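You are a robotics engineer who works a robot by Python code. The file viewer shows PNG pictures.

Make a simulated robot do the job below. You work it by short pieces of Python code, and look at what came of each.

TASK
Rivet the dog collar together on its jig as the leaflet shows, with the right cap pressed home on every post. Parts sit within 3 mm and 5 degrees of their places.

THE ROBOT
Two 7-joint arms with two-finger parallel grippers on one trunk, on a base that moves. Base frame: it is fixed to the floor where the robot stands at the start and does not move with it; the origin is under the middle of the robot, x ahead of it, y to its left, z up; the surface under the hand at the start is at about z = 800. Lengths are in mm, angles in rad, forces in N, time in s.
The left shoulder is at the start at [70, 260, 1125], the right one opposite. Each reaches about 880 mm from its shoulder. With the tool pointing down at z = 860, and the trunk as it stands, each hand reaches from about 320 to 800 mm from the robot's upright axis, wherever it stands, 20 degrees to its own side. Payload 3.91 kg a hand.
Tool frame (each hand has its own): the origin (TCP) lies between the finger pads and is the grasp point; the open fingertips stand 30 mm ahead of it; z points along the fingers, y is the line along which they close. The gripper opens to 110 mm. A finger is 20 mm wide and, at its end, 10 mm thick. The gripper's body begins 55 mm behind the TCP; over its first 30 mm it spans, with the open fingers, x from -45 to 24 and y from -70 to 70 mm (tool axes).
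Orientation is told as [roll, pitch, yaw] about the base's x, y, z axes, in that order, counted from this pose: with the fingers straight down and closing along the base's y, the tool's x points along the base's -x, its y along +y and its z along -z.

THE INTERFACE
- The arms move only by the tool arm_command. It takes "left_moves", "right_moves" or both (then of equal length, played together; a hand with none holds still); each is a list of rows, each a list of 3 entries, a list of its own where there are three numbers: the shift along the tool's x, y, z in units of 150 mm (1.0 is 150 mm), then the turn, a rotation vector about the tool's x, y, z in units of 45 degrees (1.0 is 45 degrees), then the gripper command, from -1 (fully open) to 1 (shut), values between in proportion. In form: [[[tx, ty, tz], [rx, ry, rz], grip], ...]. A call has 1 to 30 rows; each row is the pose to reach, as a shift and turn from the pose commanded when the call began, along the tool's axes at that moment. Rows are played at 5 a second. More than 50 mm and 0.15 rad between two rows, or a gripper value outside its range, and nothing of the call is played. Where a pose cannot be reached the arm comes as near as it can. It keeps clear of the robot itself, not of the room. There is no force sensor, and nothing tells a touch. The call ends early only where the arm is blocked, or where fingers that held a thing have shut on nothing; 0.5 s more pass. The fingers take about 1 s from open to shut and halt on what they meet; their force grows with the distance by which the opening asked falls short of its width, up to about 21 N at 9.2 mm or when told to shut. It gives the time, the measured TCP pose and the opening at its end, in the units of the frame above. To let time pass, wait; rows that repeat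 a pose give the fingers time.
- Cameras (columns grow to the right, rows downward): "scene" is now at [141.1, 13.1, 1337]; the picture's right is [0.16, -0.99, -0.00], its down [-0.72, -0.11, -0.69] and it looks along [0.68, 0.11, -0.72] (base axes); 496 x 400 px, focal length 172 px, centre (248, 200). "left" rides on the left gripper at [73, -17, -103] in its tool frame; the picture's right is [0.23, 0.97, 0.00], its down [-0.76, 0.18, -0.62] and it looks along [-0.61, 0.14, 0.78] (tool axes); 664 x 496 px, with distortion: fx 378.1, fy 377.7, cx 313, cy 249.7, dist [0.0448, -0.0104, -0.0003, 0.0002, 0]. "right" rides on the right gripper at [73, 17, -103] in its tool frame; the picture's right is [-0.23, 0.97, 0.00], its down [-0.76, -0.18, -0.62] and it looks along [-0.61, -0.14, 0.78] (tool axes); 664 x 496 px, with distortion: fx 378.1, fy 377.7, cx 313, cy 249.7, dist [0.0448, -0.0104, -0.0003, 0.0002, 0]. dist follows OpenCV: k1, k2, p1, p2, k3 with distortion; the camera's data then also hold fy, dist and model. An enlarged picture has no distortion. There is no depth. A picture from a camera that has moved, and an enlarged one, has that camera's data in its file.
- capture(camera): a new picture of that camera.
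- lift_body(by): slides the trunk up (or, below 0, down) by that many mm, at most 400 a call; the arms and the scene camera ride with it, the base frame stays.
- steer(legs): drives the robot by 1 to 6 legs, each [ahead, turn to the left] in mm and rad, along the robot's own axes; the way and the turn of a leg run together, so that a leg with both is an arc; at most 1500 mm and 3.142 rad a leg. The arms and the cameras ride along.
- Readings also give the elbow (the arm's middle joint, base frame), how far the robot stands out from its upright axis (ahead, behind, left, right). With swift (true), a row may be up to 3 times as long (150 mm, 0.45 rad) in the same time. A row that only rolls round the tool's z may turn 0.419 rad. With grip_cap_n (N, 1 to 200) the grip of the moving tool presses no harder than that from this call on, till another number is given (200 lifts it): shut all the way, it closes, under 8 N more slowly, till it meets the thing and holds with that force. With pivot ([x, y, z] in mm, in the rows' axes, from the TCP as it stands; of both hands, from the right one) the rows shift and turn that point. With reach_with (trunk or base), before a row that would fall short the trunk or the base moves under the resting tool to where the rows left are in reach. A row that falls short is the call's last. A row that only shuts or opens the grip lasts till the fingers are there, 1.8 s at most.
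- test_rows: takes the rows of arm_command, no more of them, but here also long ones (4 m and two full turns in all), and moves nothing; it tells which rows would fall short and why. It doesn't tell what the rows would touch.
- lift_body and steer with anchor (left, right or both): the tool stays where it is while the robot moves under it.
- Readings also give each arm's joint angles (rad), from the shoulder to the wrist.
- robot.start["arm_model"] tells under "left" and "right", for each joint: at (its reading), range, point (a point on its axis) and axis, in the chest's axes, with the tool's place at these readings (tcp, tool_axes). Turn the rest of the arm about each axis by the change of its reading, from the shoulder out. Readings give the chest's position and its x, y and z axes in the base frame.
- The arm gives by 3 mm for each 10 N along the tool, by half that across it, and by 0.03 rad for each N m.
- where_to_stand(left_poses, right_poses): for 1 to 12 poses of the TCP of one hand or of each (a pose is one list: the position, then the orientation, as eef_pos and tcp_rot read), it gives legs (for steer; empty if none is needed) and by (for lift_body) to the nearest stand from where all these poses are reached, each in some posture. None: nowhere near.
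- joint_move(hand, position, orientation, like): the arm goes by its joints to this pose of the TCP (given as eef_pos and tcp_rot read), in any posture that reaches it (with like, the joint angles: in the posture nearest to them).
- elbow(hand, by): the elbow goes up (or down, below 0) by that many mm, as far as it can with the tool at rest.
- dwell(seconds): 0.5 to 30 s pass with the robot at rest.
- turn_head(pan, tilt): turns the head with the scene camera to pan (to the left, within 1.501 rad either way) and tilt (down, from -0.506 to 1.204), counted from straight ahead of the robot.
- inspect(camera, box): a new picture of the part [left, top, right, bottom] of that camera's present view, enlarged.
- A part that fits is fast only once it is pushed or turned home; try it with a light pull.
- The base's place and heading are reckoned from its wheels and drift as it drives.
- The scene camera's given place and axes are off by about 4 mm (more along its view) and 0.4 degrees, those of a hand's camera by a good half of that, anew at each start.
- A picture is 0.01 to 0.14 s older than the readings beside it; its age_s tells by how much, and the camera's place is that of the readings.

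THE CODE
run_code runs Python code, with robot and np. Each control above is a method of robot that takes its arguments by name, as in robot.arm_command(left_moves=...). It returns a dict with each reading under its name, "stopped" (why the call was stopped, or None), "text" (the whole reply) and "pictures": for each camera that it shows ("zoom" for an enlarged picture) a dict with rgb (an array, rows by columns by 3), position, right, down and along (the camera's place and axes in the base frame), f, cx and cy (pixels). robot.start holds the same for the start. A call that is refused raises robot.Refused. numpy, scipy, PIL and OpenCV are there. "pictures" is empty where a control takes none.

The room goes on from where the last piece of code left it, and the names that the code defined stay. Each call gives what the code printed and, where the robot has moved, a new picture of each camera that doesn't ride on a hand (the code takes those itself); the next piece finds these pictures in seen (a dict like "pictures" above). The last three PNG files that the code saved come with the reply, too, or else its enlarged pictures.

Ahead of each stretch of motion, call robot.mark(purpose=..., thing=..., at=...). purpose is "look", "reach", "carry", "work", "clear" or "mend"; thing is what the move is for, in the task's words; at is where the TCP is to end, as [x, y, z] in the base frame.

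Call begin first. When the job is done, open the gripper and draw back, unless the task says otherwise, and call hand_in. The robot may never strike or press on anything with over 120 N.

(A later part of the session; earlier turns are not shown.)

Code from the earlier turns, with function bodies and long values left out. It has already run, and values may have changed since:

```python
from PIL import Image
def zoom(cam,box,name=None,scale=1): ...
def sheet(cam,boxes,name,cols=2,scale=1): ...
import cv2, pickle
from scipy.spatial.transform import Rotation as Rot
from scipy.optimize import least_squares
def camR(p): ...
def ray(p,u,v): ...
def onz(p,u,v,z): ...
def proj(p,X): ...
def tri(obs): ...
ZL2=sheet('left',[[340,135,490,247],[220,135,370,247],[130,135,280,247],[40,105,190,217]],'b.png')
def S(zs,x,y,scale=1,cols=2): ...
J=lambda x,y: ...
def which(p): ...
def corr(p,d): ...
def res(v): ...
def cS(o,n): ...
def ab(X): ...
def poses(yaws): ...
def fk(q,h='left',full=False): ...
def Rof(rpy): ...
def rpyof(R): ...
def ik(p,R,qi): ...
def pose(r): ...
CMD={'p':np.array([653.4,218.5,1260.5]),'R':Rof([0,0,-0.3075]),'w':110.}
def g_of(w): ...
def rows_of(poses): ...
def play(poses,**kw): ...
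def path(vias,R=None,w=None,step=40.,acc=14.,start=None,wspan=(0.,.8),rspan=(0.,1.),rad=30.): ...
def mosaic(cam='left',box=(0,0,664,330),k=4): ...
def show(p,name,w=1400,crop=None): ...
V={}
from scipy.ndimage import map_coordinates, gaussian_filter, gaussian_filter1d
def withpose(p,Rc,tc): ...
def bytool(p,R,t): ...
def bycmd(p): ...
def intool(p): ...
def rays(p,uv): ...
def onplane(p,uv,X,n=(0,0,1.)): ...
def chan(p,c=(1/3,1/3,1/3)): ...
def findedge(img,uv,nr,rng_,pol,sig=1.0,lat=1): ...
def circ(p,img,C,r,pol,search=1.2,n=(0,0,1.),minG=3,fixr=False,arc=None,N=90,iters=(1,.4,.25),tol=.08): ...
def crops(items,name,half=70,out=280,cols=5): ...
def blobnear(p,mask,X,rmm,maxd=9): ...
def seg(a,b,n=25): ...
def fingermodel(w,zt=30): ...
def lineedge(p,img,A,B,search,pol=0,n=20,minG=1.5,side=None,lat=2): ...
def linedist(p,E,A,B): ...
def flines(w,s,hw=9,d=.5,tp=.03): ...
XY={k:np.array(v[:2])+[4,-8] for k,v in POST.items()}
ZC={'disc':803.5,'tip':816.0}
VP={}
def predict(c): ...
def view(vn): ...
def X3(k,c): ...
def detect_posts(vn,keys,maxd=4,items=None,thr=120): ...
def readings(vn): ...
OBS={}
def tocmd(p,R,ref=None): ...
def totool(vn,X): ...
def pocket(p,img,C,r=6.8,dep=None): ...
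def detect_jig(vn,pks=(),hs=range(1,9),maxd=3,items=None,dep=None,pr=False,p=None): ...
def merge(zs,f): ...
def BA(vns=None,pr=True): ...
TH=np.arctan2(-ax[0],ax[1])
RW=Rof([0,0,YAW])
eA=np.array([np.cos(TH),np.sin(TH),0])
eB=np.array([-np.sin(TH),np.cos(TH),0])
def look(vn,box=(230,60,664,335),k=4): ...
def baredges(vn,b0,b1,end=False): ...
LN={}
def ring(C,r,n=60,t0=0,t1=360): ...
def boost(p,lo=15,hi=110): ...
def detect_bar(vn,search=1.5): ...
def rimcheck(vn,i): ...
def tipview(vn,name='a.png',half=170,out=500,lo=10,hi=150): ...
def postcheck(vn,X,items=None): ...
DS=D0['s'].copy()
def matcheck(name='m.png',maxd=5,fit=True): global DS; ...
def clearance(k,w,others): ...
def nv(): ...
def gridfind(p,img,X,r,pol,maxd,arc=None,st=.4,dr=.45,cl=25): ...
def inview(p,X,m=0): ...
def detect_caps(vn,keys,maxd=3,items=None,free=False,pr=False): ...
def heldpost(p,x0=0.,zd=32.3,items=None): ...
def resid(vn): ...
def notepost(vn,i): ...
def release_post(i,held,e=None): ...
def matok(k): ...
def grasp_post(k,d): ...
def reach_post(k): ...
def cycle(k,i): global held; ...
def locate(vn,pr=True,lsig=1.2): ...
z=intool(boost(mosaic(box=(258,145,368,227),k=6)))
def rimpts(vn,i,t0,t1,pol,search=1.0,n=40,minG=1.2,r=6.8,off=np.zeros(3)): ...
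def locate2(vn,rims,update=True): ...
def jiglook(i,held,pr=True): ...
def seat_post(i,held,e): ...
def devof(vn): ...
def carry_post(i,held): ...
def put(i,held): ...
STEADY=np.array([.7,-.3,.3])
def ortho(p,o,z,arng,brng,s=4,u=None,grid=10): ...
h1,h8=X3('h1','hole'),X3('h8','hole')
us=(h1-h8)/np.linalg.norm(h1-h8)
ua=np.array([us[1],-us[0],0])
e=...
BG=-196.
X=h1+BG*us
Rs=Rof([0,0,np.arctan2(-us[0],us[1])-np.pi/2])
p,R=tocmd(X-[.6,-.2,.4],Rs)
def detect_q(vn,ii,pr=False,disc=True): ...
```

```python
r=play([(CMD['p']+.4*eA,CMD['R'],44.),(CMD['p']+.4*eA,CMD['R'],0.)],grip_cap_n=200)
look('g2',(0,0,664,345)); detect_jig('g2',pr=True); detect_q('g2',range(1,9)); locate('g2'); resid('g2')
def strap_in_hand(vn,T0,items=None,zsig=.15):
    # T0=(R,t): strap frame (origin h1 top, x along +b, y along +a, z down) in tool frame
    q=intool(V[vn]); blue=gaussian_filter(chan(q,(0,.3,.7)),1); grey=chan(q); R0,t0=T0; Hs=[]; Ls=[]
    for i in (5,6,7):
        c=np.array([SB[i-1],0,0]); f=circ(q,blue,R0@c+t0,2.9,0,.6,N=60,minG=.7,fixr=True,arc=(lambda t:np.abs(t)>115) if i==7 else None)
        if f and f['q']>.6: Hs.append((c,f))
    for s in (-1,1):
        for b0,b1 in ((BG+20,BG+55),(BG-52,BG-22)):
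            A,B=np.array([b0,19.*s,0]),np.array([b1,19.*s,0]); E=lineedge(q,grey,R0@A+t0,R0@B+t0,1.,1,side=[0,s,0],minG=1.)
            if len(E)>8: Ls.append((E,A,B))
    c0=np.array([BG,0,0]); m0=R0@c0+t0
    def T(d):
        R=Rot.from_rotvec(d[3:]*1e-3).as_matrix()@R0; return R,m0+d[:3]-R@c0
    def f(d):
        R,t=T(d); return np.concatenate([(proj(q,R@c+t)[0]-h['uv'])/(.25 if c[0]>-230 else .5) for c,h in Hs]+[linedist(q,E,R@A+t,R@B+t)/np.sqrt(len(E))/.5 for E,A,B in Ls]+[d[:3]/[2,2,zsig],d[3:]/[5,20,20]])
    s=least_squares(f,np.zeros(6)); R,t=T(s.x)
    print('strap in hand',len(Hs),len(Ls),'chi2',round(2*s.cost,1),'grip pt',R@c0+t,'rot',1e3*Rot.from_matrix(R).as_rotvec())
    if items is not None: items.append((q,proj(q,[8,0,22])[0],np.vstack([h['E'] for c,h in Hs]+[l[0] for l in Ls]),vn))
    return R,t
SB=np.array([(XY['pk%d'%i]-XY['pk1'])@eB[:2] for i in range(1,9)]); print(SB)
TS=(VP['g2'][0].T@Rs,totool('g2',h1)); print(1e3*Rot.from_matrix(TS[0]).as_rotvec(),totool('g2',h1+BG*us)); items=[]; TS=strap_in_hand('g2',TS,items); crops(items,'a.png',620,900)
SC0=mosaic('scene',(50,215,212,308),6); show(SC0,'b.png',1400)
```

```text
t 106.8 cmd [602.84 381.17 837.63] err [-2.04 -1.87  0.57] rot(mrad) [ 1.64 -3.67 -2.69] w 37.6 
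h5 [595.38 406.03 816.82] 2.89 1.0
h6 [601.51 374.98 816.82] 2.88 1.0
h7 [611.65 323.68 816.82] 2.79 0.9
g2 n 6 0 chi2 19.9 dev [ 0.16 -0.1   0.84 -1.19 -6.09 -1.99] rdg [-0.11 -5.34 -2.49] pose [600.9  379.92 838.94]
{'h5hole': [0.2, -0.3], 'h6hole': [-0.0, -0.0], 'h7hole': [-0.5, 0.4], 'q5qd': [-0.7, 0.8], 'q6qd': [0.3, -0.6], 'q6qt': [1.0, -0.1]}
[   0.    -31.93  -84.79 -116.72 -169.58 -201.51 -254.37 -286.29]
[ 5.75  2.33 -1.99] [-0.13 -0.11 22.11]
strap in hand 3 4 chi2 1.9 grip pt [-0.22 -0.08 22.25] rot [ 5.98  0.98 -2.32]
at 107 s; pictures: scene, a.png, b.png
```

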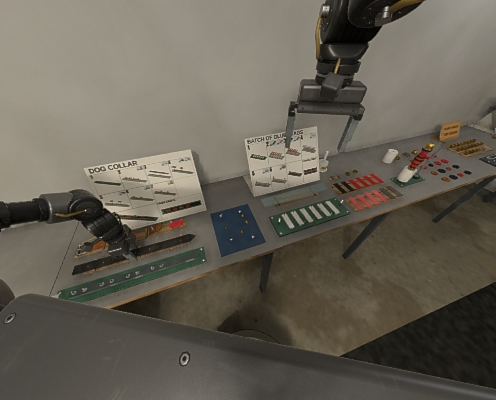

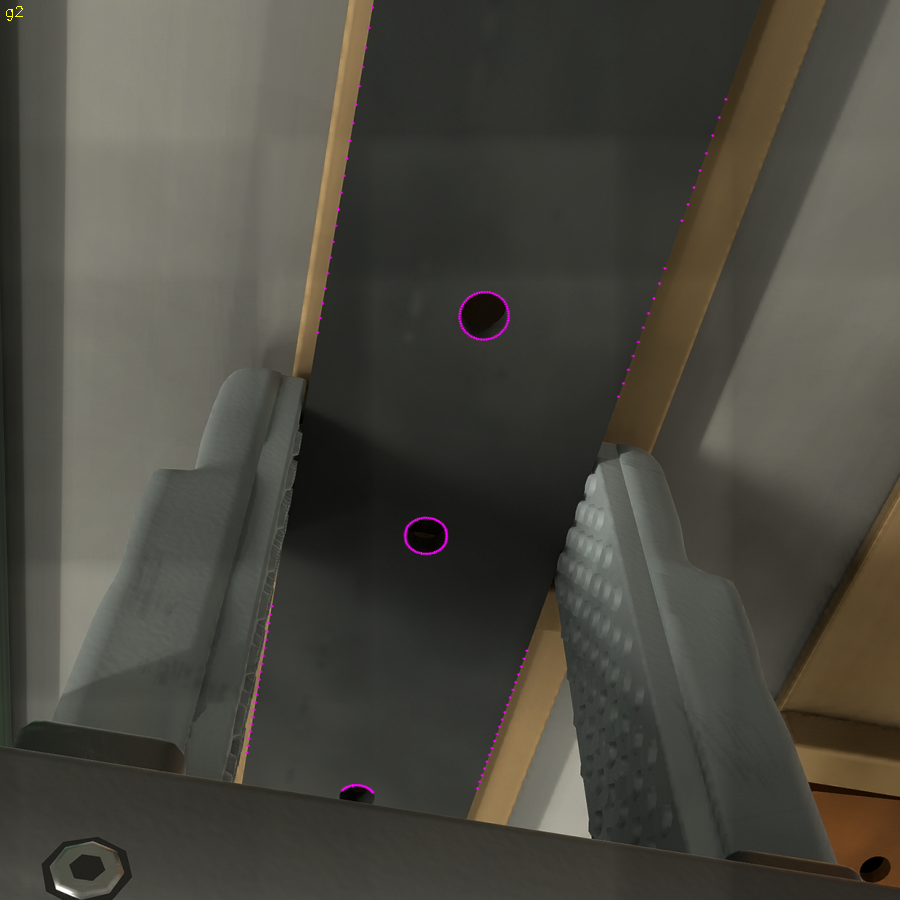

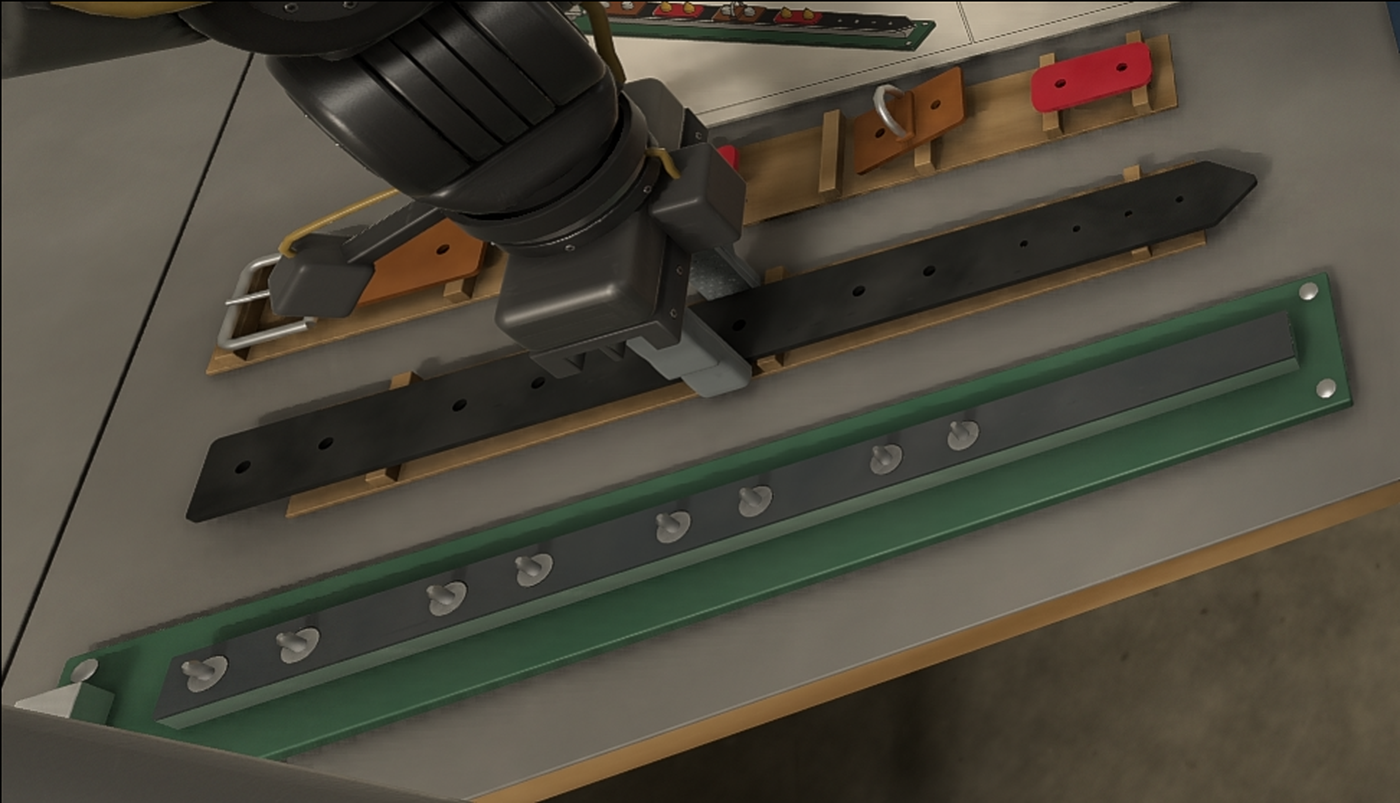

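```python
def strap_tool(C,TS):
    # tool pose that puts the strap level along the jig with its grip point (top face) at C
    R=RW@TS[0].T; return C-R@(TS[0]@np.array([BG,0,0])+TS[1]),R
QM=np.mean([XY['q%d'%i]-XY['pk%d'%i] for i in range(1,9)],0)
Cg=X3('pk1','pk')+BG*eB+np.r_[QM,0]
robot.mark(purpose='carry',thing='collar strap',at=(Cg+[0,0,26]).round().tolist())
X,R=strap_tool(Cg+48*eA+[0,0,23],TS); p,R=tocmd(X-STEADY,R)
r=play(path([np.r_[CMD['p'][:2],p[2]],p],R,step=20,acc=7,rad=16))
look('g3',(0,0,664,345)); detect_q('g3',range(1,9),True); locate('g3'); resid('g3')
items=[]; TS3=strap_in_hand('g3',TS,items); print(show(V['g3'],'a.png'))
SC1=mosaic('scene',(50,215,212,308),6); print(show(SC1,'b.png',1400))
```

```text
t 108.5 cmd [558.97 354.9  866.79] err [-1.67 -0.4  -0.19] rot(mrad) [2.02 4.55 2.11] w 37.6 
5 [-0.63 -0.04  0.  ] 0.95 [-0.68  0.03  0.  ] 1.0
6 [-0.75 -0.12  0.  ] 0.97 [-0.81 -0.06  0.  ] 1.0
g3 n 4 0 chi2 2.8 dev [ 0.81  0.11 -0.23  0.94  2.66  3.05] rdg [0.3  2.72 2.31] pose [557.71 353.84 867.05]
{'q5qd': [-0.1, -0.3], 'q5qt': [-0.1, 0.4], 'q6qd': [0.1, -0.3], 'q6qt': [0.3, 0.2]}
strap in hand 3 4 chi2 0.8 grip pt [-0.23 -0.08 22.32] rot [ 5.25  0.97 -2.32]
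1.8578571428571429
0.6942857142857143
at 109 s; pictures: scene, a.png, b.png
```

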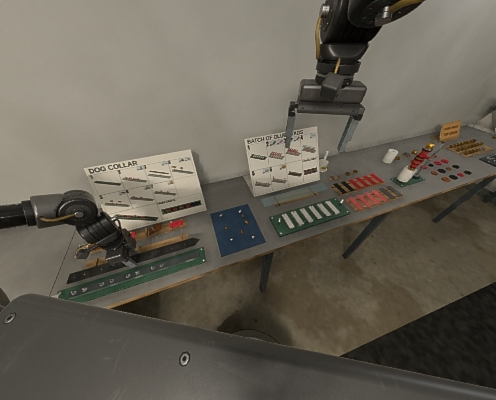

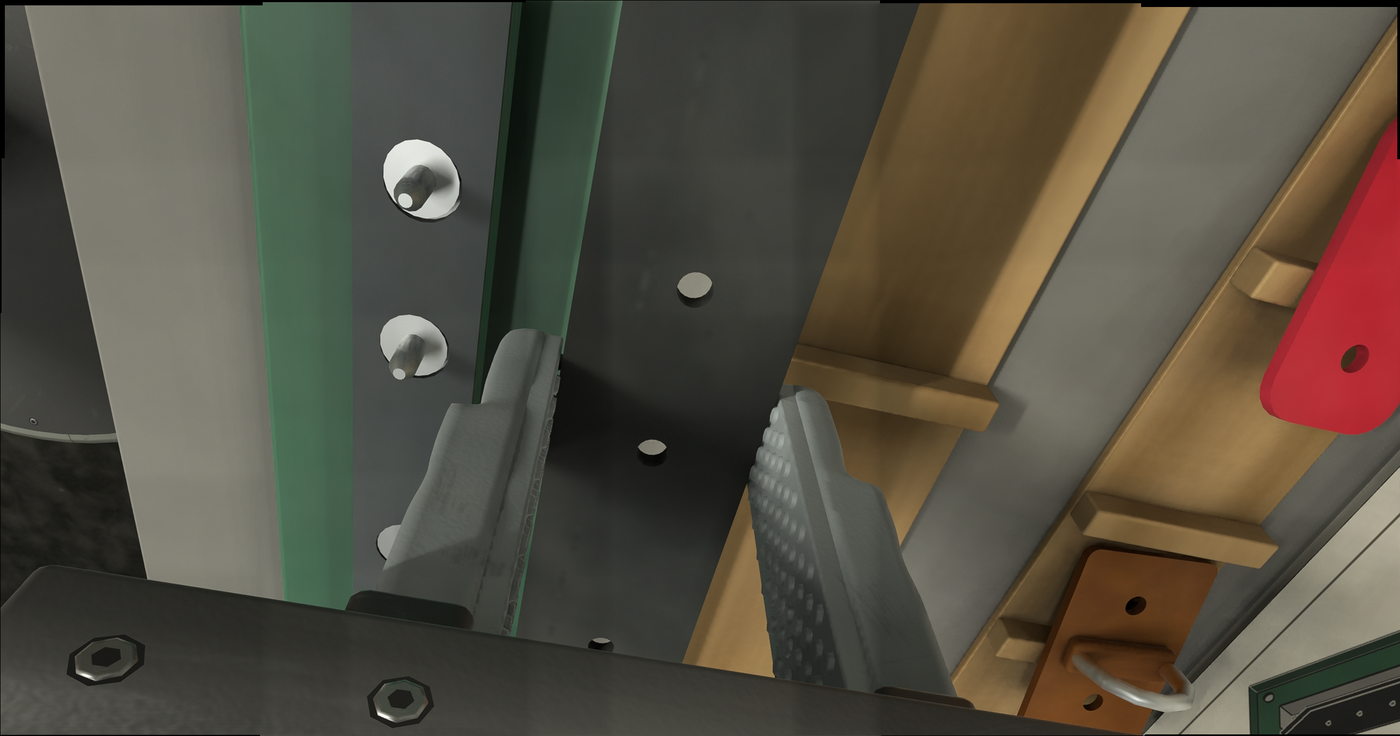

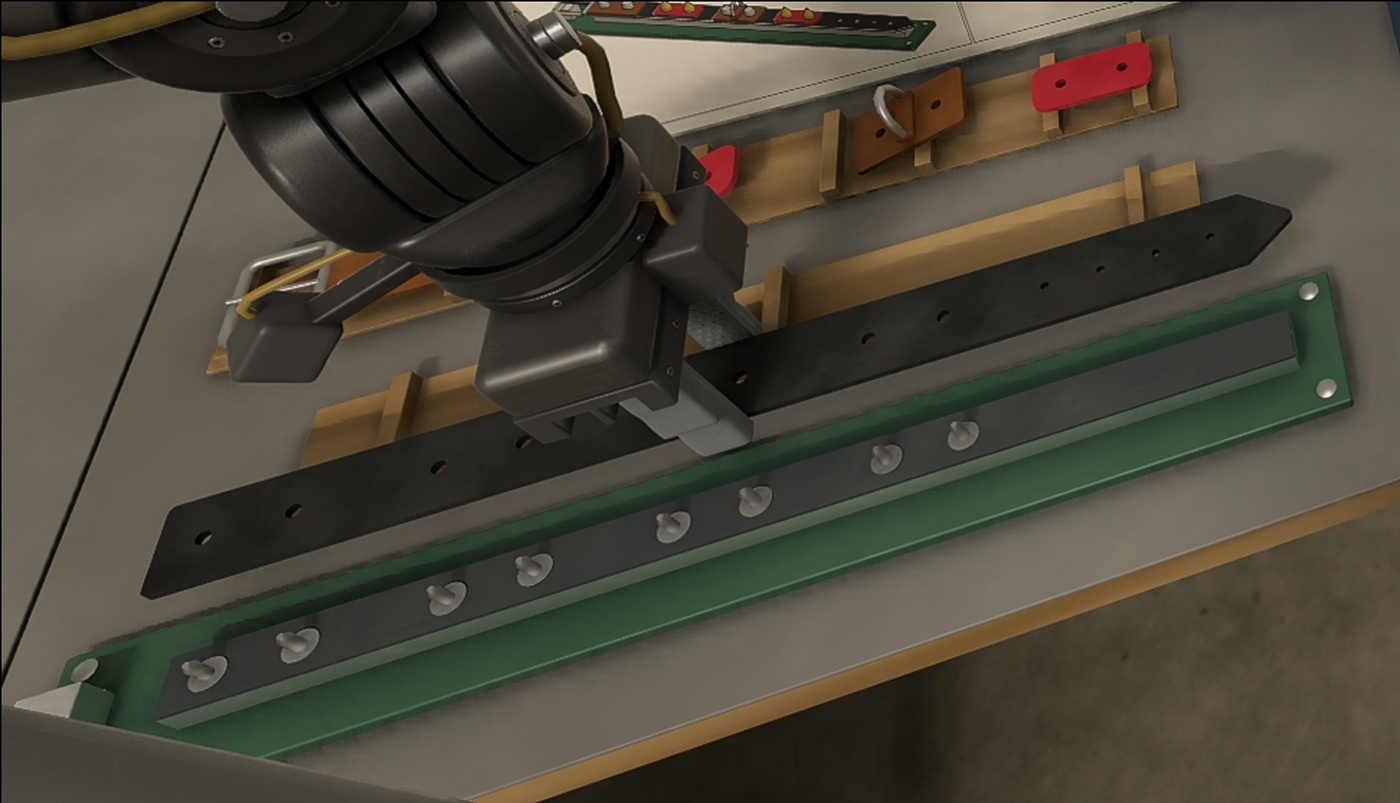

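```python
PK1=X3('pk1','pk')
def ab(X): X=np.array(X); return np.stack([(X-PK1)@eA,(X-PK1)@eB,X[...,2]],-1)
def W(a,b,z): return np.r_[(PK1+a*eA+b*eB)[:2],z]
s0t=[withpose(z,camR(view('s0')),view('s0')['position']) for z in ZL2]
k6=1.49786; kg=1.857857
HP={}
HP['rga']=tri([S(s0t,469,889),(view('v6'),1138*k6,679*k6),(view('g3'),1136*kg,605*kg)])
HP['rgb']=tri([S(s0t,362,908),(view('v6'),1091*k6,782*k6),(view('g3'),1093*kg,702*kg)])
HP['r1a']=tri([S(s0t,1100,381),(view('g1'),1262*kg,280*kg)])
HP['r1b']=tri([S(s0t,997,397),(view('g1'),1178*kg,460*kg),(view('v6'),1367*k6,424*k6)])
HP['bkb']=tri([S(s0t,206,404),(view('v7'),1309*k6,692*k6)])
for k,v in HP.items(): print(k,ab(v[0]),v[1])
HP={k:v[0] for k,v in HP.items()}
HP['bka']=onz(*S(s0t,312,406),HP['bkb'][2]); HP['r2a']=onz(*S(s0t,152,882),816); HP['r2b']=HP['r2a']-31.9*eB
def nrm(k):
    u=HP[k[:2]+'a']-HP[k[:2]+'b']; u/=np.linalg.norm(u); n=np.array([0,0,1.])-u*u[2]; return n/np.linalg.norm(n)
def holefit(p,X,n,search=1.2):
    if not inview(p,X,30): return None
    img=gaussian_filter(chan(p,(1,0,0)),.8); C,sc=gridfind(p,img,X,2.9,1,search,st=.3)
    if sc<10: return None
    C=onplane(p,proj(p,C),X,n)[0]; f=circ(p,img,C,2.89,1,.6,n=n,N=48,minG=2)
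    return f if f and f['q']>.75 and abs(f['r']-2.89)<.15 else None
HV=['s0','v1','v6','v7','g1','g3','v46','v49','v52','v57','v11','v23']; HO={}
for it in range(2):
  for k in HP:
    o=[(vn,holefit(view(vn),HP[k],nrm(k),2.5 if it==0 else 1.2)) for vn in HV]; o=[(vn,f) for vn,f in o if f]; HO[k]=o
    if len(o)>1:
        HP[k],e=tri([(view(vn),*f['uv']) for vn,f in o])
        if it: print(k,ab(HP[k]),dict(zip([vn for vn,f in o],e)))
```

```text
rga [ 193.61 -241.92  809.79] [0.04, 0.12, 0.14]
rgb [ 194.89 -272.45  818.9 ] [0.06, 0.22, 0.24]
r1a [ 186.51 -131.8   811.46] [0.07, 0.07]
r1b [ 187.38 -162.51  819.51] [0.07, 0.08, 0.14]
bkb [189.32 -41.8  815.98] [0.04, 0.04]
rga [ 192.96 -241.7   810.95] {'s0': 0.18, 'v6': 0.08, 'g3': 0.35, 'v46': 0.11, 'v49': 0.16}
rgb [ 195.02 -272.59  819.02] {'s0': 0.17, 'v6': 0.18, 'g3': 0.28}
r1a [ 186.86 -131.82  811.5 ] {'s0': 0.16, 'g1': 0.16}
r1b [ 187.48 -162.52  819.56] {'s0': 0.24, 'v6': 0.13, 'g1': 0.16, 'g3': 0.31}
bkb [189.53 -41.91 815.98] {'s0': 0.14, 'v7': 0.03, 'v11': 0.13}
r2a [ 189.03 -334.29  816.04] {'s0': 0.48, 'v1': 0.8, 'v57': 0.33}
at 109 s; pictures: none, as the robot has not moved
```

```python
for k in ('rga','rgb','r1b'):
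    # anchor to the views taken from nearly the same place as the hover
    o=[(vn,f) for vn,f in HO[k] if vn in ('v46','v49')] or [(vn,f) for vn,f in HO[k] if vn in('g3','v6')]
    X=np.mean([onplane(view(vn),f['uv'],HP[k])[0] for vn,f in o],0); XY[k]=X[:2]; ZC[k]=X[2]; print(k,ab(X))
LM={'plL':[(-34,-190,809.5),(-34,-150,809.5),-eA,(1,0,0),1],'plR':[(34,-190,809.5),(34,-150,809.5),eA,(1,0,0),1],
    'brd':[(124,-180,802),(124,-150,802),eA,(1,0,-1),-1],'rail':[(85,-199.5,812.8),(118,-199.5,812.8),-eB,(1,0,0),0]}
def lmfit(vn,k,search=1.5):
    A,B,sd,ch,pol=LM[k]; p=view(vn); A,B=W(*A),W(*B); return lineedge(p,chan(p,ch),A,B,search,pol,side=sd,minG=.8),A,B
for k,vns in (('plL',('v46','v49','g3','v6')),('plR',('v46','v49','v6')),('brd',('v46','g3','v6')),('rail',('g3',))):
    for vn in vns:
        E,A,B=lmfit(vn,k,2.5); Q=ab(onplane(view(vn),E,A)); print(k,vn,len(E),Q[0],Q[-1])
# scene camera
def scene_cal(z0,pts,d0,sg=(3,.004)):
    s=least_squares(lambda d:np.r_[(proj(corr(z0,d),[x for x,uv in pts])-[uv for x,uv in pts]).ravel()/.25,(d-d0)[:3]/sg[0],(d-d0)[3:]/sg[1]],d0,x_scale='jac',loss='soft_l1'); print('scene px',np.round(s.fun[:-6]*.25,1)); return corr(z0,s.x)
z=corr(SC0,DS); pts=[]
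for it in range(2):
    pts=[]; img=chan(z,(1,0,0)); items=[]
    for i in range(1,9):
        X=X3('q%d'%i,'qd'); C,sc=gridfind(z,img,X,6.55,-1,6 if it==0 else 1,lambda t:np.abs(t)>35,dr=.9); f=circ(z,img,C,6.55,-1,1.5,fixr=True,arc=lambda t:np.abs(t)>35,tol=.2); pts.append((X,f['uv']))
        if i==5 or it==0: continue
        X=VP['g2'][0]@(TS[0]@[SB[i-1],0,0]+TS[1])+VP['g2'][1]; f=circ(z,chan(z,(0,.3,.7)),X,2.9,1,1.5,fixr=True,tol=.2,minG=.8,N=40); pts.append((X,f['uv']))
    z=scene_cal(SC0,pts,DS,(8,.01))
SCREF=z
def scene_now(z0):
    # carry the calibrated pose over by static patches
    z=withpose(z0,camR(SCREF),SCREF['position']); a=chan(SCREF); b=chan(z0); pts=[]
    for X in (W(-26,-440,811),W(26,-440,811),W(26,58,811),HP['r2a'],HP['r2b'],W(160,60,802)):
        c=proj(SCREF,X)[0]; c2=proj(z,X)[0]
        if not inview(z,X,16): continue
        T=cv2.getRectSubPix(a,(25,25),tuple(c-.5)); best=least_squares(lambda d:(lambda P:((P-P.mean())/P.std()-(T-T.mean())/T.std()).ravel())(cv2.getRectSubPix(b,(25,25),tuple(c2-.5+d-10))),np.full(2,10.),diff_step=.01)
        if best.cost<20: pts.append((X,c2+best.x-10))
    return scene_cal(z,pts,np.zeros(6),(1,.001))
def strap_scene(z0,vn,TS,name='b.png'):
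    z=scene_now(z0); R,t=VP[vn]; items=[]; img=chan(z,(0,.3,.7))
    for i in (1,2,3,6,7,8):
        X=R@(TS[0]@[SB[i-1],0,0]+TS[1])+t; f=circ(z,img,X,2.9,0,1.2,fixr=True,tol=.15,minG=.8,N=40)
        print(i,'hand cam: hole - post',ab(X)-ab(X3('q%d'%i,'qt'))-[0,0,4],' scene - hand',(ab(f['C'])-ab(X))[:2] if f else None,round(f['q'],2) if f else '')
        items.append((boost(z,0,120),proj(z,X)[0],proj(z,ring(X,2.9,12)),'h%d'%i))
    crops(items,name,14,220,6)
TS=TS3; strap_scene(SC1,'g3',TS)
```

```text
rga [ 193.06 -241.86  810.95]
rgb [ 194.93 -272.59  819.02]
r1b [ 187.35 -162.47  819.56]
plL v46 20 [ -34.66 -190.07  809.5 ] [ -34.63 -150.08  809.5 ]
plL v49 20 [ -34.66 -190.08  809.5 ] [ -34.6  -150.08  809.5 ]
plL g3 19 [ -33.73 -189.92  809.5 ] [ -33.67 -152.01  809.5 ]
plL v6 20 [ -34.7  -190.07  809.5 ] [ -34.66 -150.07  809.5 ]
plR v46 20 [  33.95 -189.99  809.5 ] [  34.1  -150.01  809.5 ]
plR v49 20 [  33.93 -189.99  809.5 ] [  34.04 -150.    809.5 ]
plR v6 19 [  34.14 -190.01  809.5 ] [  34.18 -150.01  809.5 ]
Traceback (most recent call last):
  File "code60", line 12, in <module>
    E,A,B=lmfit(vn,k,2.5); Q=ab(onplane(view(vn),E,A)); print(k,vn,len(E),Q[0],Q[-1])
                                                                          ~^^^
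IndexError: index 0 is out of bounds for axis 0 with size 0
at 109 s; pictures: none, as the robot has not moved
```

```python
LM={'plL':[(-34.66,-190,809.5),(-34.62,-150,809.5),-eA,(1,0,0),1],'plR':[(33.98,-190,809.5),(34.08,-150,809.5),eA,(1,0,0),1],
    'rail':[(88,-199.5,812.8),(118,-199.5,812.8),-eB,(1,0,0),0]}
E,A,B=lmfit('g3','rail',2.5); print(ab(onplane(view('g3'),E,A))[::4] if len(E) else None)
Image.fromarray(np.hstack([ortho(view(v),PK1,812.8,(-45,230),(-290,-130),3) for v in ('g3','v46')])).save('a.png')
def scene_cal(z0,pts,d0,sg=(3,.004)):
    s=least_squares(lambda d:np.r_[(proj(corr(z0,d),[x for x,uv in pts])-[uv for x,uv in pts]).ravel()/.25,(d-d0)[:3]/sg[0],(d-d0)[3:]/sg[1]],d0,x_scale='jac'); print('scene px',np.round(s.fun[:-6]*.25,1)); return corr(z0,s.x)
z=corr(SC0,DS); pts=[]
for it in range(2):
    pts=[]; img=chan(z,(1,0,0)); items=[]
    for i in range(1,9):
        X=X3('q%d'%i,'qd'); C,sc=gridfind(z,img,X,6.55,-1,6 if it==0 else 1,lambda t:np.abs(t)>35,dr=.9); f=circ(z,img,C,6.55,-1,1.5,fixr=True,arc=lambda t:np.abs(t)>35,tol=.2); pts.append((X,f['uv']))
        if i==5 or it==0: continue
        X=VP['g2'][0]@(TS[0]@[SB[i-1],0,0]+TS[1])+VP['g2'][1]; f=circ(z,chan(z,(0,.3,.7)),X,2.9,1,1.5,fixr=True,tol=.2,minG=.8,N=40); pts.append((X,f['uv']))
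    z=scene_cal(SC0,pts,DS,(8,.01))
SCREF=z
def scene_now(z0):
    z=withpose(z0,camR(SCREF),SCREF['position']); a=chan(SCREF); b=chan(z0); pts=[]
    for X in (W(-26,-440,811),W(26,-440,811),W(26,58,811),HP['r2a'],HP['r2b'],W(160,60,802)):
        c=proj(SCREF,X)[0]; c2=proj(z,X)[0]
        if not inview(z,X,16): continue
        T=cv2.getRectSubPix(a,(25,25),tuple(c-.5)); best=least_squares(lambda d:(lambda P:((P-P.mean())/P.std()-(T-T.mean())/T.std()).ravel().astype(float))(cv2.getRectSubPix(b,(25,25),tuple(c2-.5+d-10))),np.full(2,10.),diff_step=.01)
        if best.cost<20: pts.append((X,c2+best.x-10))
    return scene_cal(z,pts,np.zeros(6),(1,.001))
def strap_scene(z0,vn,TS,name='b.png'):
    z=scene_now(z0); R,t=VP[vn]; items=[]; img=chan(z,(0,.3,.7))
    for i in (1,2,3,6,7,8):
        X=R@(TS[0]@[SB[i-1],0,0]+TS[1])+t; f=circ(z,img,X,2.9,0,1.2,fixr=True,tol=.15,minG=.8,N=40)
        print(i,'hand cam: hole - post',ab(X)-ab(X3('q%d'%i,'qt'))-[0,0,4],' scene - hand',(ab(f['C'])-ab(X))[:2] if f else None,round(f['q'],2) if f else '')
        items.append((boost(z,0,120),proj(z,X)[0],proj(z,ring(X,2.9,12)),'h%d'%i))
    crops(items,name,14,220,6)
TS=TS3; strap_scene(SC1,'g3',TS)
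```

```text
[[  87.92 -199.05  812.8 ]
 [  94.22 -199.01  812.8 ]
 [ 100.52 -199.01  812.8 ]
 [ 106.83 -199.03  812.8 ]
 [ 113.13 -198.98  812.8 ]]
scene px [-0.1 -0.1 -0.1  0.1  0.1 -0.1  0.5 -0.1 -0.2  0.1 -0.2 -0.  -0.1  0.1  0.2 -0.1]
scene px [-0.3 -0.1  0.2 -0.  -0.2  0.1  0.2 -0.2  0.1 -0.1  0.   0.   0.5 -0.1 -0.1  0.1 -0.1  0.1 -0.1  0.  -0.1  0.1  0.1  0.1 -0.1 -0.2  0.3 -0.  -0.3  0. ]
scene px [-0.  -0.  -0.1 -0.   0.   0.1  0.   0.   0.1  0.  -0.  -0. ]
1 hand cam: hole - post [47.36  0.21  7.2 ]  scene - hand [-0.03 -0.03] 0.8
2 hand cam: hole - post [47.99  0.48  7.16]  scene - hand [0.02 0.02] 0.78
3 hand cam: hole - post [48.01  0.49  7.08]  scene - hand [-0.03  0.01] 0.78
6 hand cam: hole - post [48.26  0.35  6.91]  scene - hand [0.01 0.03] 0.82
7 hand cam: hole - post [48.17  0.25  6.83]  scene - hand [-0.02  0.03] 0.75
8 hand cam: hole - post [48.41  0.46  6.79]  scene - hand [-0.04  0.03] 0.65
at 109 s; pictures: a.png, b.png
```

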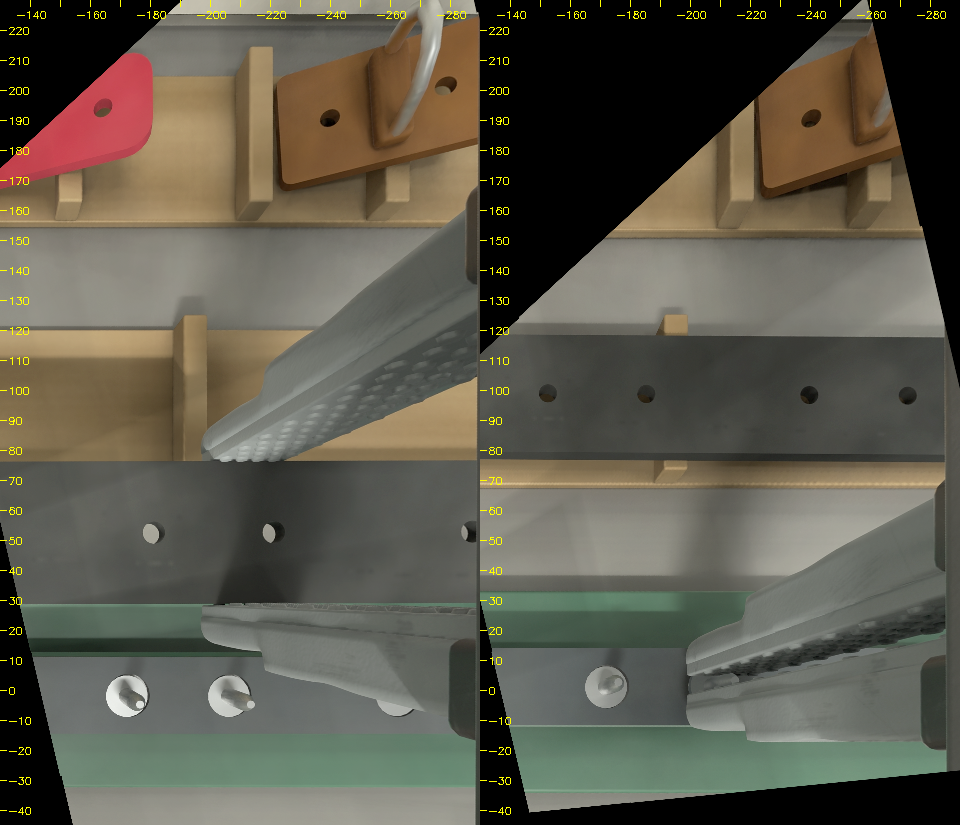

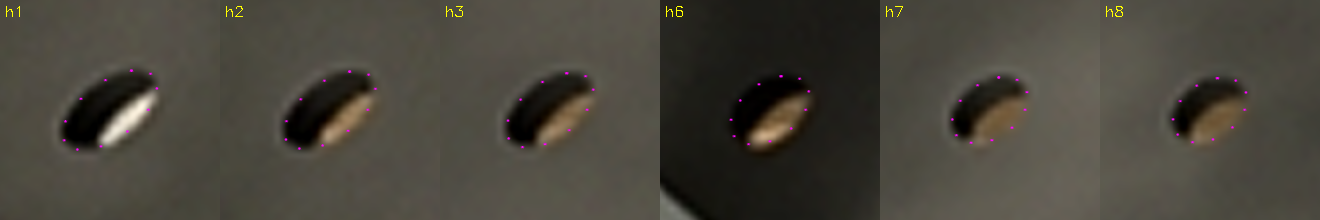

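```python
LM['rail'][:2]=[(88,-199.04,812.8),(118,-198.98,812.8)]
def lmlook(vn,box=(130,0,664,345),keys=('plL','plR','rail'),pts=('rga','rgb','r1b'),psig=1.):
    look(vn,box); V[vn]['psig']=psig
    for it in range(2):
        for k in pts:
            f=holefit(view(vn),X3(k,k),nrm(k),2.5 if it==0 else 1)
            if f: f['rd']=0; f['sig']=1.2; OBS[vn][k,k]=f
        LN[vn]=[l for l in [lmfit(vn,k,2 if it==0 else 1) for k in keys] if len(l[0])>8]; locate(vn,pr=it,lsig=.7)
X,R=strap_tool(np.r_[Cg[:2],ZC['qt']+4+1.5],TS); p,R=tocmd(X,R,'g3')
r=play(path([np.r_[(p+6*eA)[:2],CMD['p'][2]+2],p],R,step=14,acc=5,rad=8)+[(p,R,0.)])
lmlook('g4'); resid('g4'); TS=strap_in_hand('g4',TS); show(V['g4'],'a.png',1100)
SC2=mosaic('scene',(50,215,212,308),6); strap_scene(SC2,'g4',TS)
```

```text
t 110.2 cmd [511.84 344.96 861.32] err [-2.54  0.34  0.38] rot(mrad) [3.11 6.5  5.15] w 37.6 
g4 n 1 3 chi2 3.6 dev [0.17 0.51 0.69 1.59 5.12 4.66] rdg [1.91 4.89 5.73] pose [509.92 344.35 862.55]
{'rgarga': [-0.1, 0.0]}
strap in hand 3 3 chi2 0.5 grip pt [-0.27 -0.08 22.36] rot [ 5.15 -0.19 -2.36]
scene px [-0.2 -0.1  0.  -0.   0.   0.1  0.1  0.   0.1  0.  -0.  -0.1]
1 hand cam: hole - post [-1.1   0.32  2.37]  scene - hand [-0.51 -0.81] 0.98
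2 hand cam: hole - post [-0.51  0.59  2.37]  scene - hand [-0.47 -0.86] 1.0
3 hand cam: hole - post [-0.56  0.6   2.38]  scene - hand [-0.5 -0.8] 1.0
6 hand cam: hole - post [-0.48  0.47  2.38]  scene - hand [-0.42 -0.82] 1.0
7 hand cam: hole - post [-0.64  0.36  2.38]  scene - hand [-0.43 -0.82] 0.85
8 hand cam: hole - post [-0.44  0.57  2.38]  scene - hand [-0.39 -0.83] 0.85
at 110 s; pictures: scene, a.png, b.png
```

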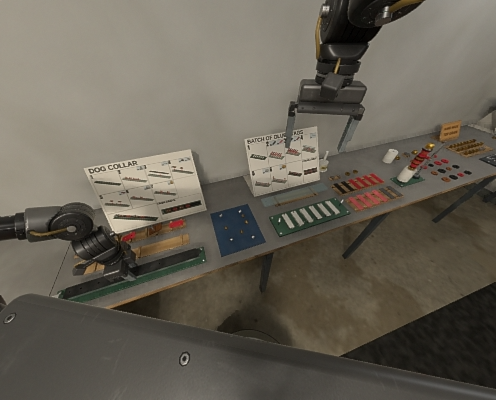

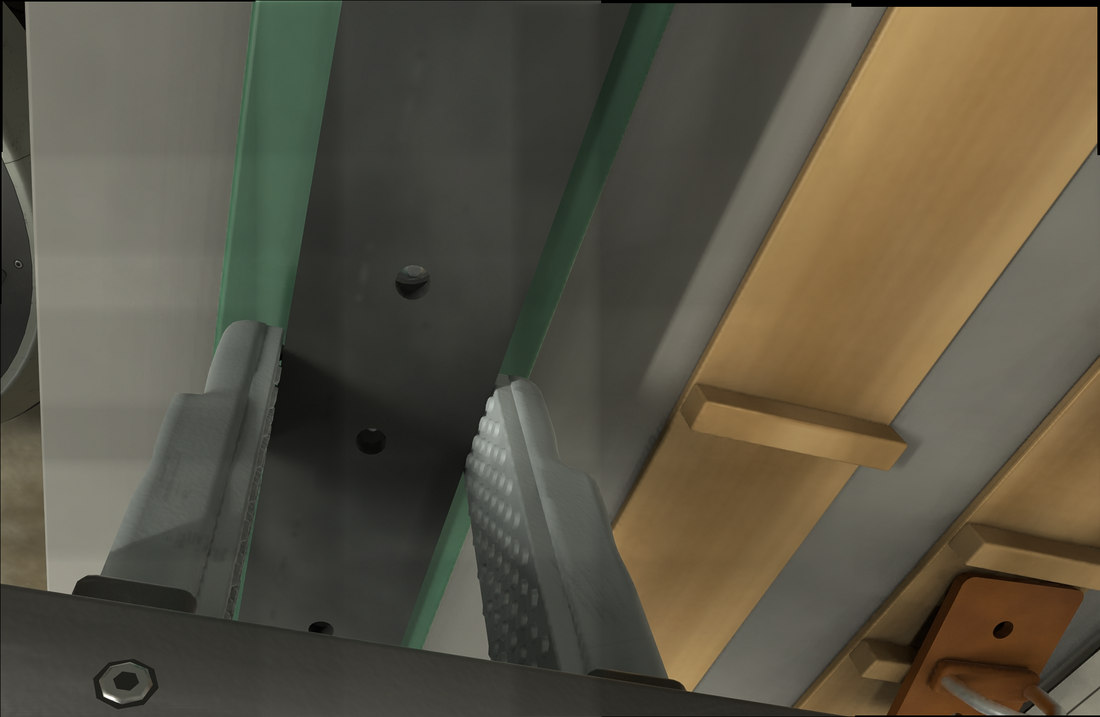

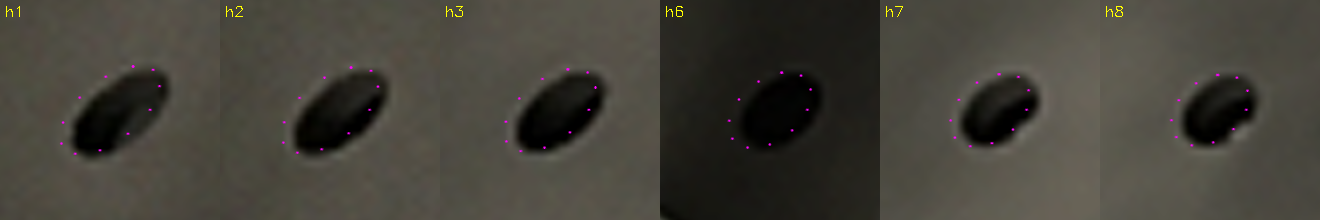

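```python
def joint(vn,z0,TS,tips=(5,),name='b.png'):
    z=scene_now(z0); R,t=VP[vn]; img=chan(z,(0,.3,.7)); so=[]; p=V[vn]; q=view(vn); items=[]
    for i in (1,2,3,4,6,7,8):
        c=TS[0]@[SB[i-1],0,0]+TS[1]; f=circ(z,img,R@c+t,2.9,1,1.5,fixr=True,tol=.15,minG=.8,N=40)
        if f and f['q']>.75: so.append((c,f['uv']))
    O=dict(OBS[vn])
    for i in tips:
        im=chan(q); C,sc=gridfind(q,im,X3('q%d'%i,'qt'),1.16,-1,.9,st=.1,dr=.15,cl=6); g=circ(q,im,C,1.16,-1,.25,N=36,fixr=True,tol=.05,minG=.8); print('tip',i,g and round(g['q'],2))
        if g and g['q']>.5: O['q%d'%i,'qt']=g
    X=np.array([X3(*k) for k in O]); uv=np.array([f['uv'] for f in O.values()]); R0,t0=predict(p['cmd']); dr=Rot.from_matrix(readings(vn)[0]@R0.T).as_rotvec()*1e3
    def f(d):
        R=Rot.from_rotvec(d[3:]*1e-3).as_matrix()@R0; t=t0+d[:3]; q=bytool(p,R,t)
        return np.concatenate([((proj(q,X)-uv)/1.).ravel()]+[linedist(q,E,A,B)/np.sqrt(len(E))/1. for E,A,B in LN[vn]]+[(proj(z,R@c+t)[0]-u)/.25 for c,u in so]+[d[:3]/3,(d[3:]-dr)/2.])
    s=least_squares(f,np.zeros(6)); d=s.x; VP[vn]=R,t=(Rot.from_rotvec(d[3:]*1e-3).as_matrix()@R0,t0+d[:3]); print('joint chi2',round(2*s.cost,1),len(so),'dev',d)
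    e=np.array([ab(R@(TS[0]@[SB[i-1],0,4]+TS[1])+t)-ab(X3('q%d'%i,'qt')) for i in range(1,9)]); print(e.T); q=view(vn)
    for i in (5,6): items.append((boost(q,0,110),proj(q,X3('q%d'%i,'qt'))[0],proj(q,ring(X3('q%d'%i,'qt'),1.16,12)),'tip%d'%i))
    crops(items,name,50,350); return e
e=joint('g4',SC2,TS)
```

```text
scene px [-0.2 -0.1  0.  -0.   0.   0.1  0.1  0.   0.1  0.  -0.  -0.1]
tip 5 0.5
joint chi2 8.3 6 dev [ 0.23 -0.01  0.05  3.34  2.92  6.23]
[[-1.39 -0.76 -0.73 -1.15 -0.53 -0.46 -0.54 -0.29]
 [-0.17  0.1   0.12  0.33 -0.12 -0.02 -0.13  0.08]
 [ 1.98  1.94  1.88  1.84  1.77  1.73  1.67  1.63]]
at 110 s; pictures: b.png
```

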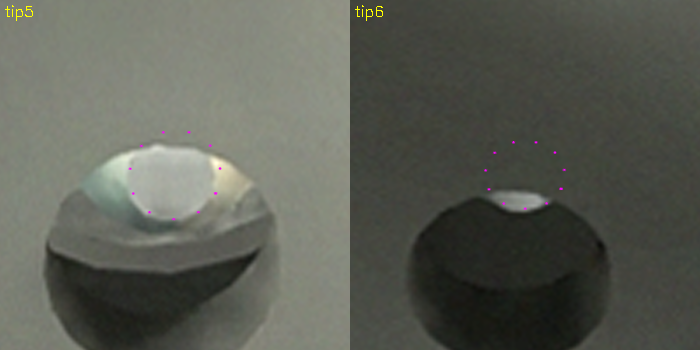

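```python
def RZ(a): return Rot.from_euler('z',a).as_matrix()
R=RZ(-.003)@CMD['R']; p=CMD['p']+.45*eA
r=play([(p-[0,0,1.0],R,0.),(p-[0,0,3.0],R,0.)])
lmlook('g5'); TS=strap_in_hand('g5',TS); SC3=mosaic('scene',(50,215,212,308),6); e=joint('g5',SC3,TS)
```

```text
t 110.9 cmd [512.28 345.05 858.32] err [-0.98 -1.25  0.48] rot(mrad) [ 4.47 -0.4  -0.83] w 37.6 
g5 n 1 3 chi2 1.7 dev [-0.02  0.12  0.6   1.86 -1.57 -1.27] rdg [ 2.45 -2.63 -0.94] pose [510.17 344.05 859.46]
strap in hand 3 3 chi2 0.3 grip pt [-0.29 -0.08 22.39] rot [ 4.78  0.02 -2.3 ]
scene px [-0.2 -0.1  0.  -0.   0.   0.1  0.1  0.   0.1  0.  -0.  -0.1]
tip 5 1.0
joint chi2 9.4 5 dev [ 0.05 -0.32 -0.13  2.31 -4.19  0.34]
[[ 0.75  1.1   0.66 -0.05  0.1  -0.12 -0.67 -0.71]
 [-0.52 -0.25 -0.24 -0.03 -0.48 -0.37 -0.48 -0.27]
 [-1.64 -1.61 -1.56 -1.53 -1.48 -1.45 -1.4  -1.37]]
at 111 s; pictures: scene, b.png
```

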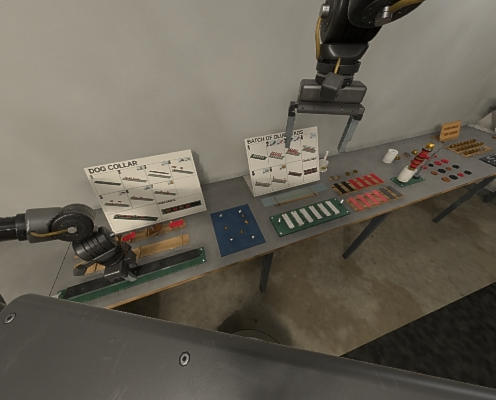

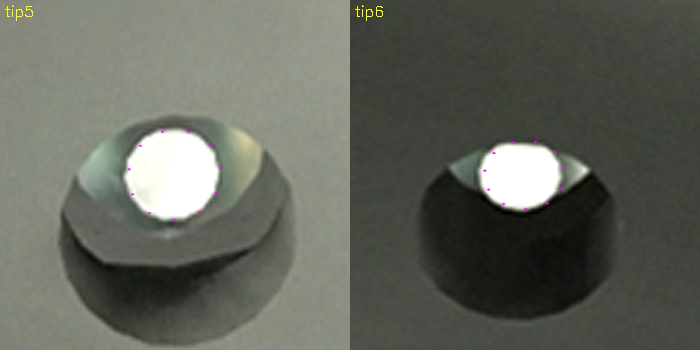

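```python
R=RZ(.0025)@CMD['R']; p=CMD['p']+.3*eB-.05*eA
r=play([(p-[0,0,d],R,0.) for d in (.5,1.5,3,4.8)])
lmlook('g6'); TS=strap_in_hand('g6',TS); SC4=mosaic('scene',(50,215,212,308),6); e=joint('g6',SC4,TS,tips=(5,6)); show(boost(SC4,0,170),'a.png',1400)
```

```text
t 112.0 cmd [512.17 345.33 853.52] err [-1.77 -0.03  0.78] rot(mrad) [ 4.48 -0.39 -2.33] w 37.6 
g6 n 1 3 chi2 2.3 dev [ 0.55  0.28  0.86  1.38 -1.64 -3.03] rdg [ 1.76 -2.35 -2.55] pose [510.62 344.51 854.93]
strap in hand 3 3 chi2 4.4 grip pt [-0.28 -0.08 22.36] rot [ 3.96 -0.59 -1.45]
scene px [-0.2 -0.   0.  -0.   0.   0.1  0.   0.   0.1 -0.  -0.  -0.1]
tip 5 1.0
tip 6 1.0
joint chi2 6.0 0 dev [ 0.55  0.09  0.61  2.34 -2.71 -2.23]
[[ 1.41  1.73  1.24  0.5   0.6   0.35 -0.25 -0.31]
 [ 0.11  0.38  0.39  0.6   0.16  0.26  0.15  0.36]
 [-5.73 -5.7  -5.63 -5.59 -5.53 -5.49 -5.42 -5.38]]
at 112 s; pictures: scene, b.png, a.png
```

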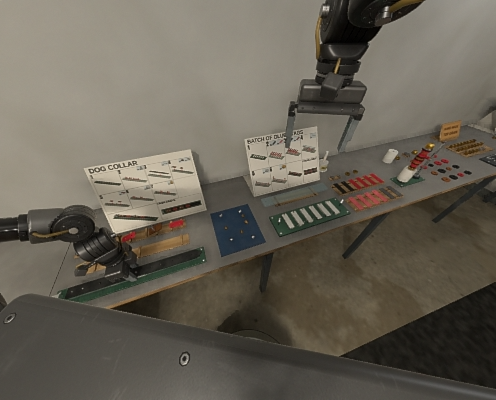

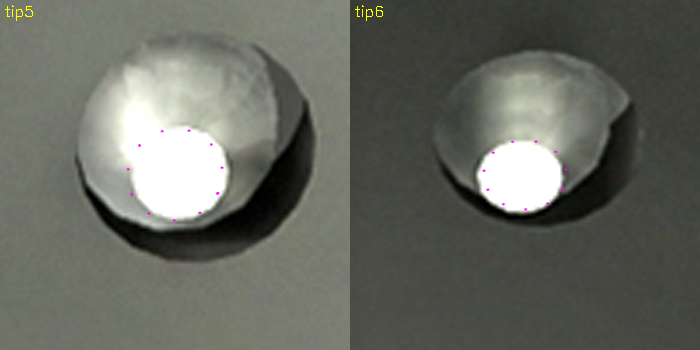

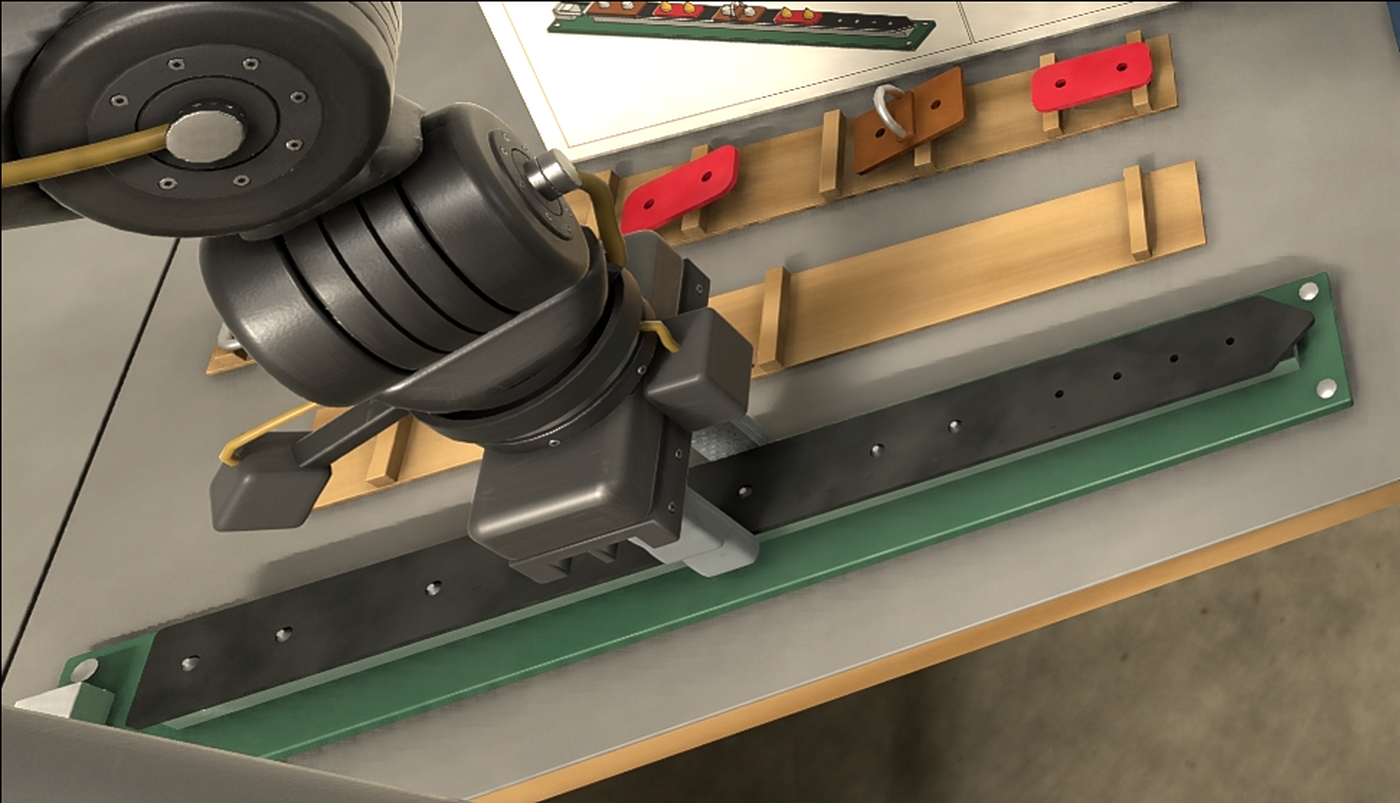

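```python
R=RZ(.003)@CMD['R']; p=CMD['p']-.25*eB-.3*eA
r=play([(p-[0,0,d],R,0.) for d in (.3,1.2,2.6,4.0,5.2,5.9)])
lmlook('g7'); TS=strap_in_hand('g7',TS); SC5=mosaic('scene',(50,215,212,308),6); e=joint('g7',SC5,TS,tips=(5,6)); show(boost(SC5,0,170),'a.png',1400)
def posts_scene(z0,name='c.png',zb=None,half=22):
    z=boost(scene_now(z0),0,150); its=[]
    for i in range(1,9):
        X=X3('pk%d'%i,'qt'); its.append((z,proj(z,X-[0,0,3])[0],np.vstack([proj(z,ring(X,1.16,6)),proj(z,ring(np.r_[X[:2],zb or ZC['pk']+4],2.9,10))]),'p%d'%i))
    crops(its,name,half,300,4)
posts_scene(SC5)
```

```text
t 113.6 cmd [511.93 345.03 847.62] err [-3.73 -0.83  1.48] rot(mrad) [2.32 0.22 0.67] w 37.6 
g7 n 1 3 chi2 2.3 dev [-0.18  0.14  1.04  1.42 -0.29  0.02] rdg [ 1.87 -0.72  1.03] pose [509.64 344.08 849.21]
strap in hand 3 4 chi2 198.7 grip pt [ 0.19 -0.14 21.61] rot [-20.2   10.35  -0.09]
scene px [-0.1 -0.  -0.   0.   0.   0.1  0.   0.   0.1 -0.  -0.  -0.1]
tip 5 0.94
tip 6 1.0
joint chi2 1.8 0 dev [-0.21  0.26  1.01  1.71 -0.59 -0.6 ]
[[ -0.31   0.12  -0.19  -0.82  -0.53  -0.67  -1.09  -1.04]
 [  0.69   0.96   0.98   1.19   0.75   0.85   0.74   0.95]
 [ -8.38  -8.69  -9.19  -9.49  -9.99 -10.3  -10.8  -11.1 ]]
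scene px [-0.1 -0.  -0.   0.   0.   0.1  0.   0.   0.1 -0.  -0.  -0.1]
at 114 s; pictures: scene, b.png, a.png, c.png
```

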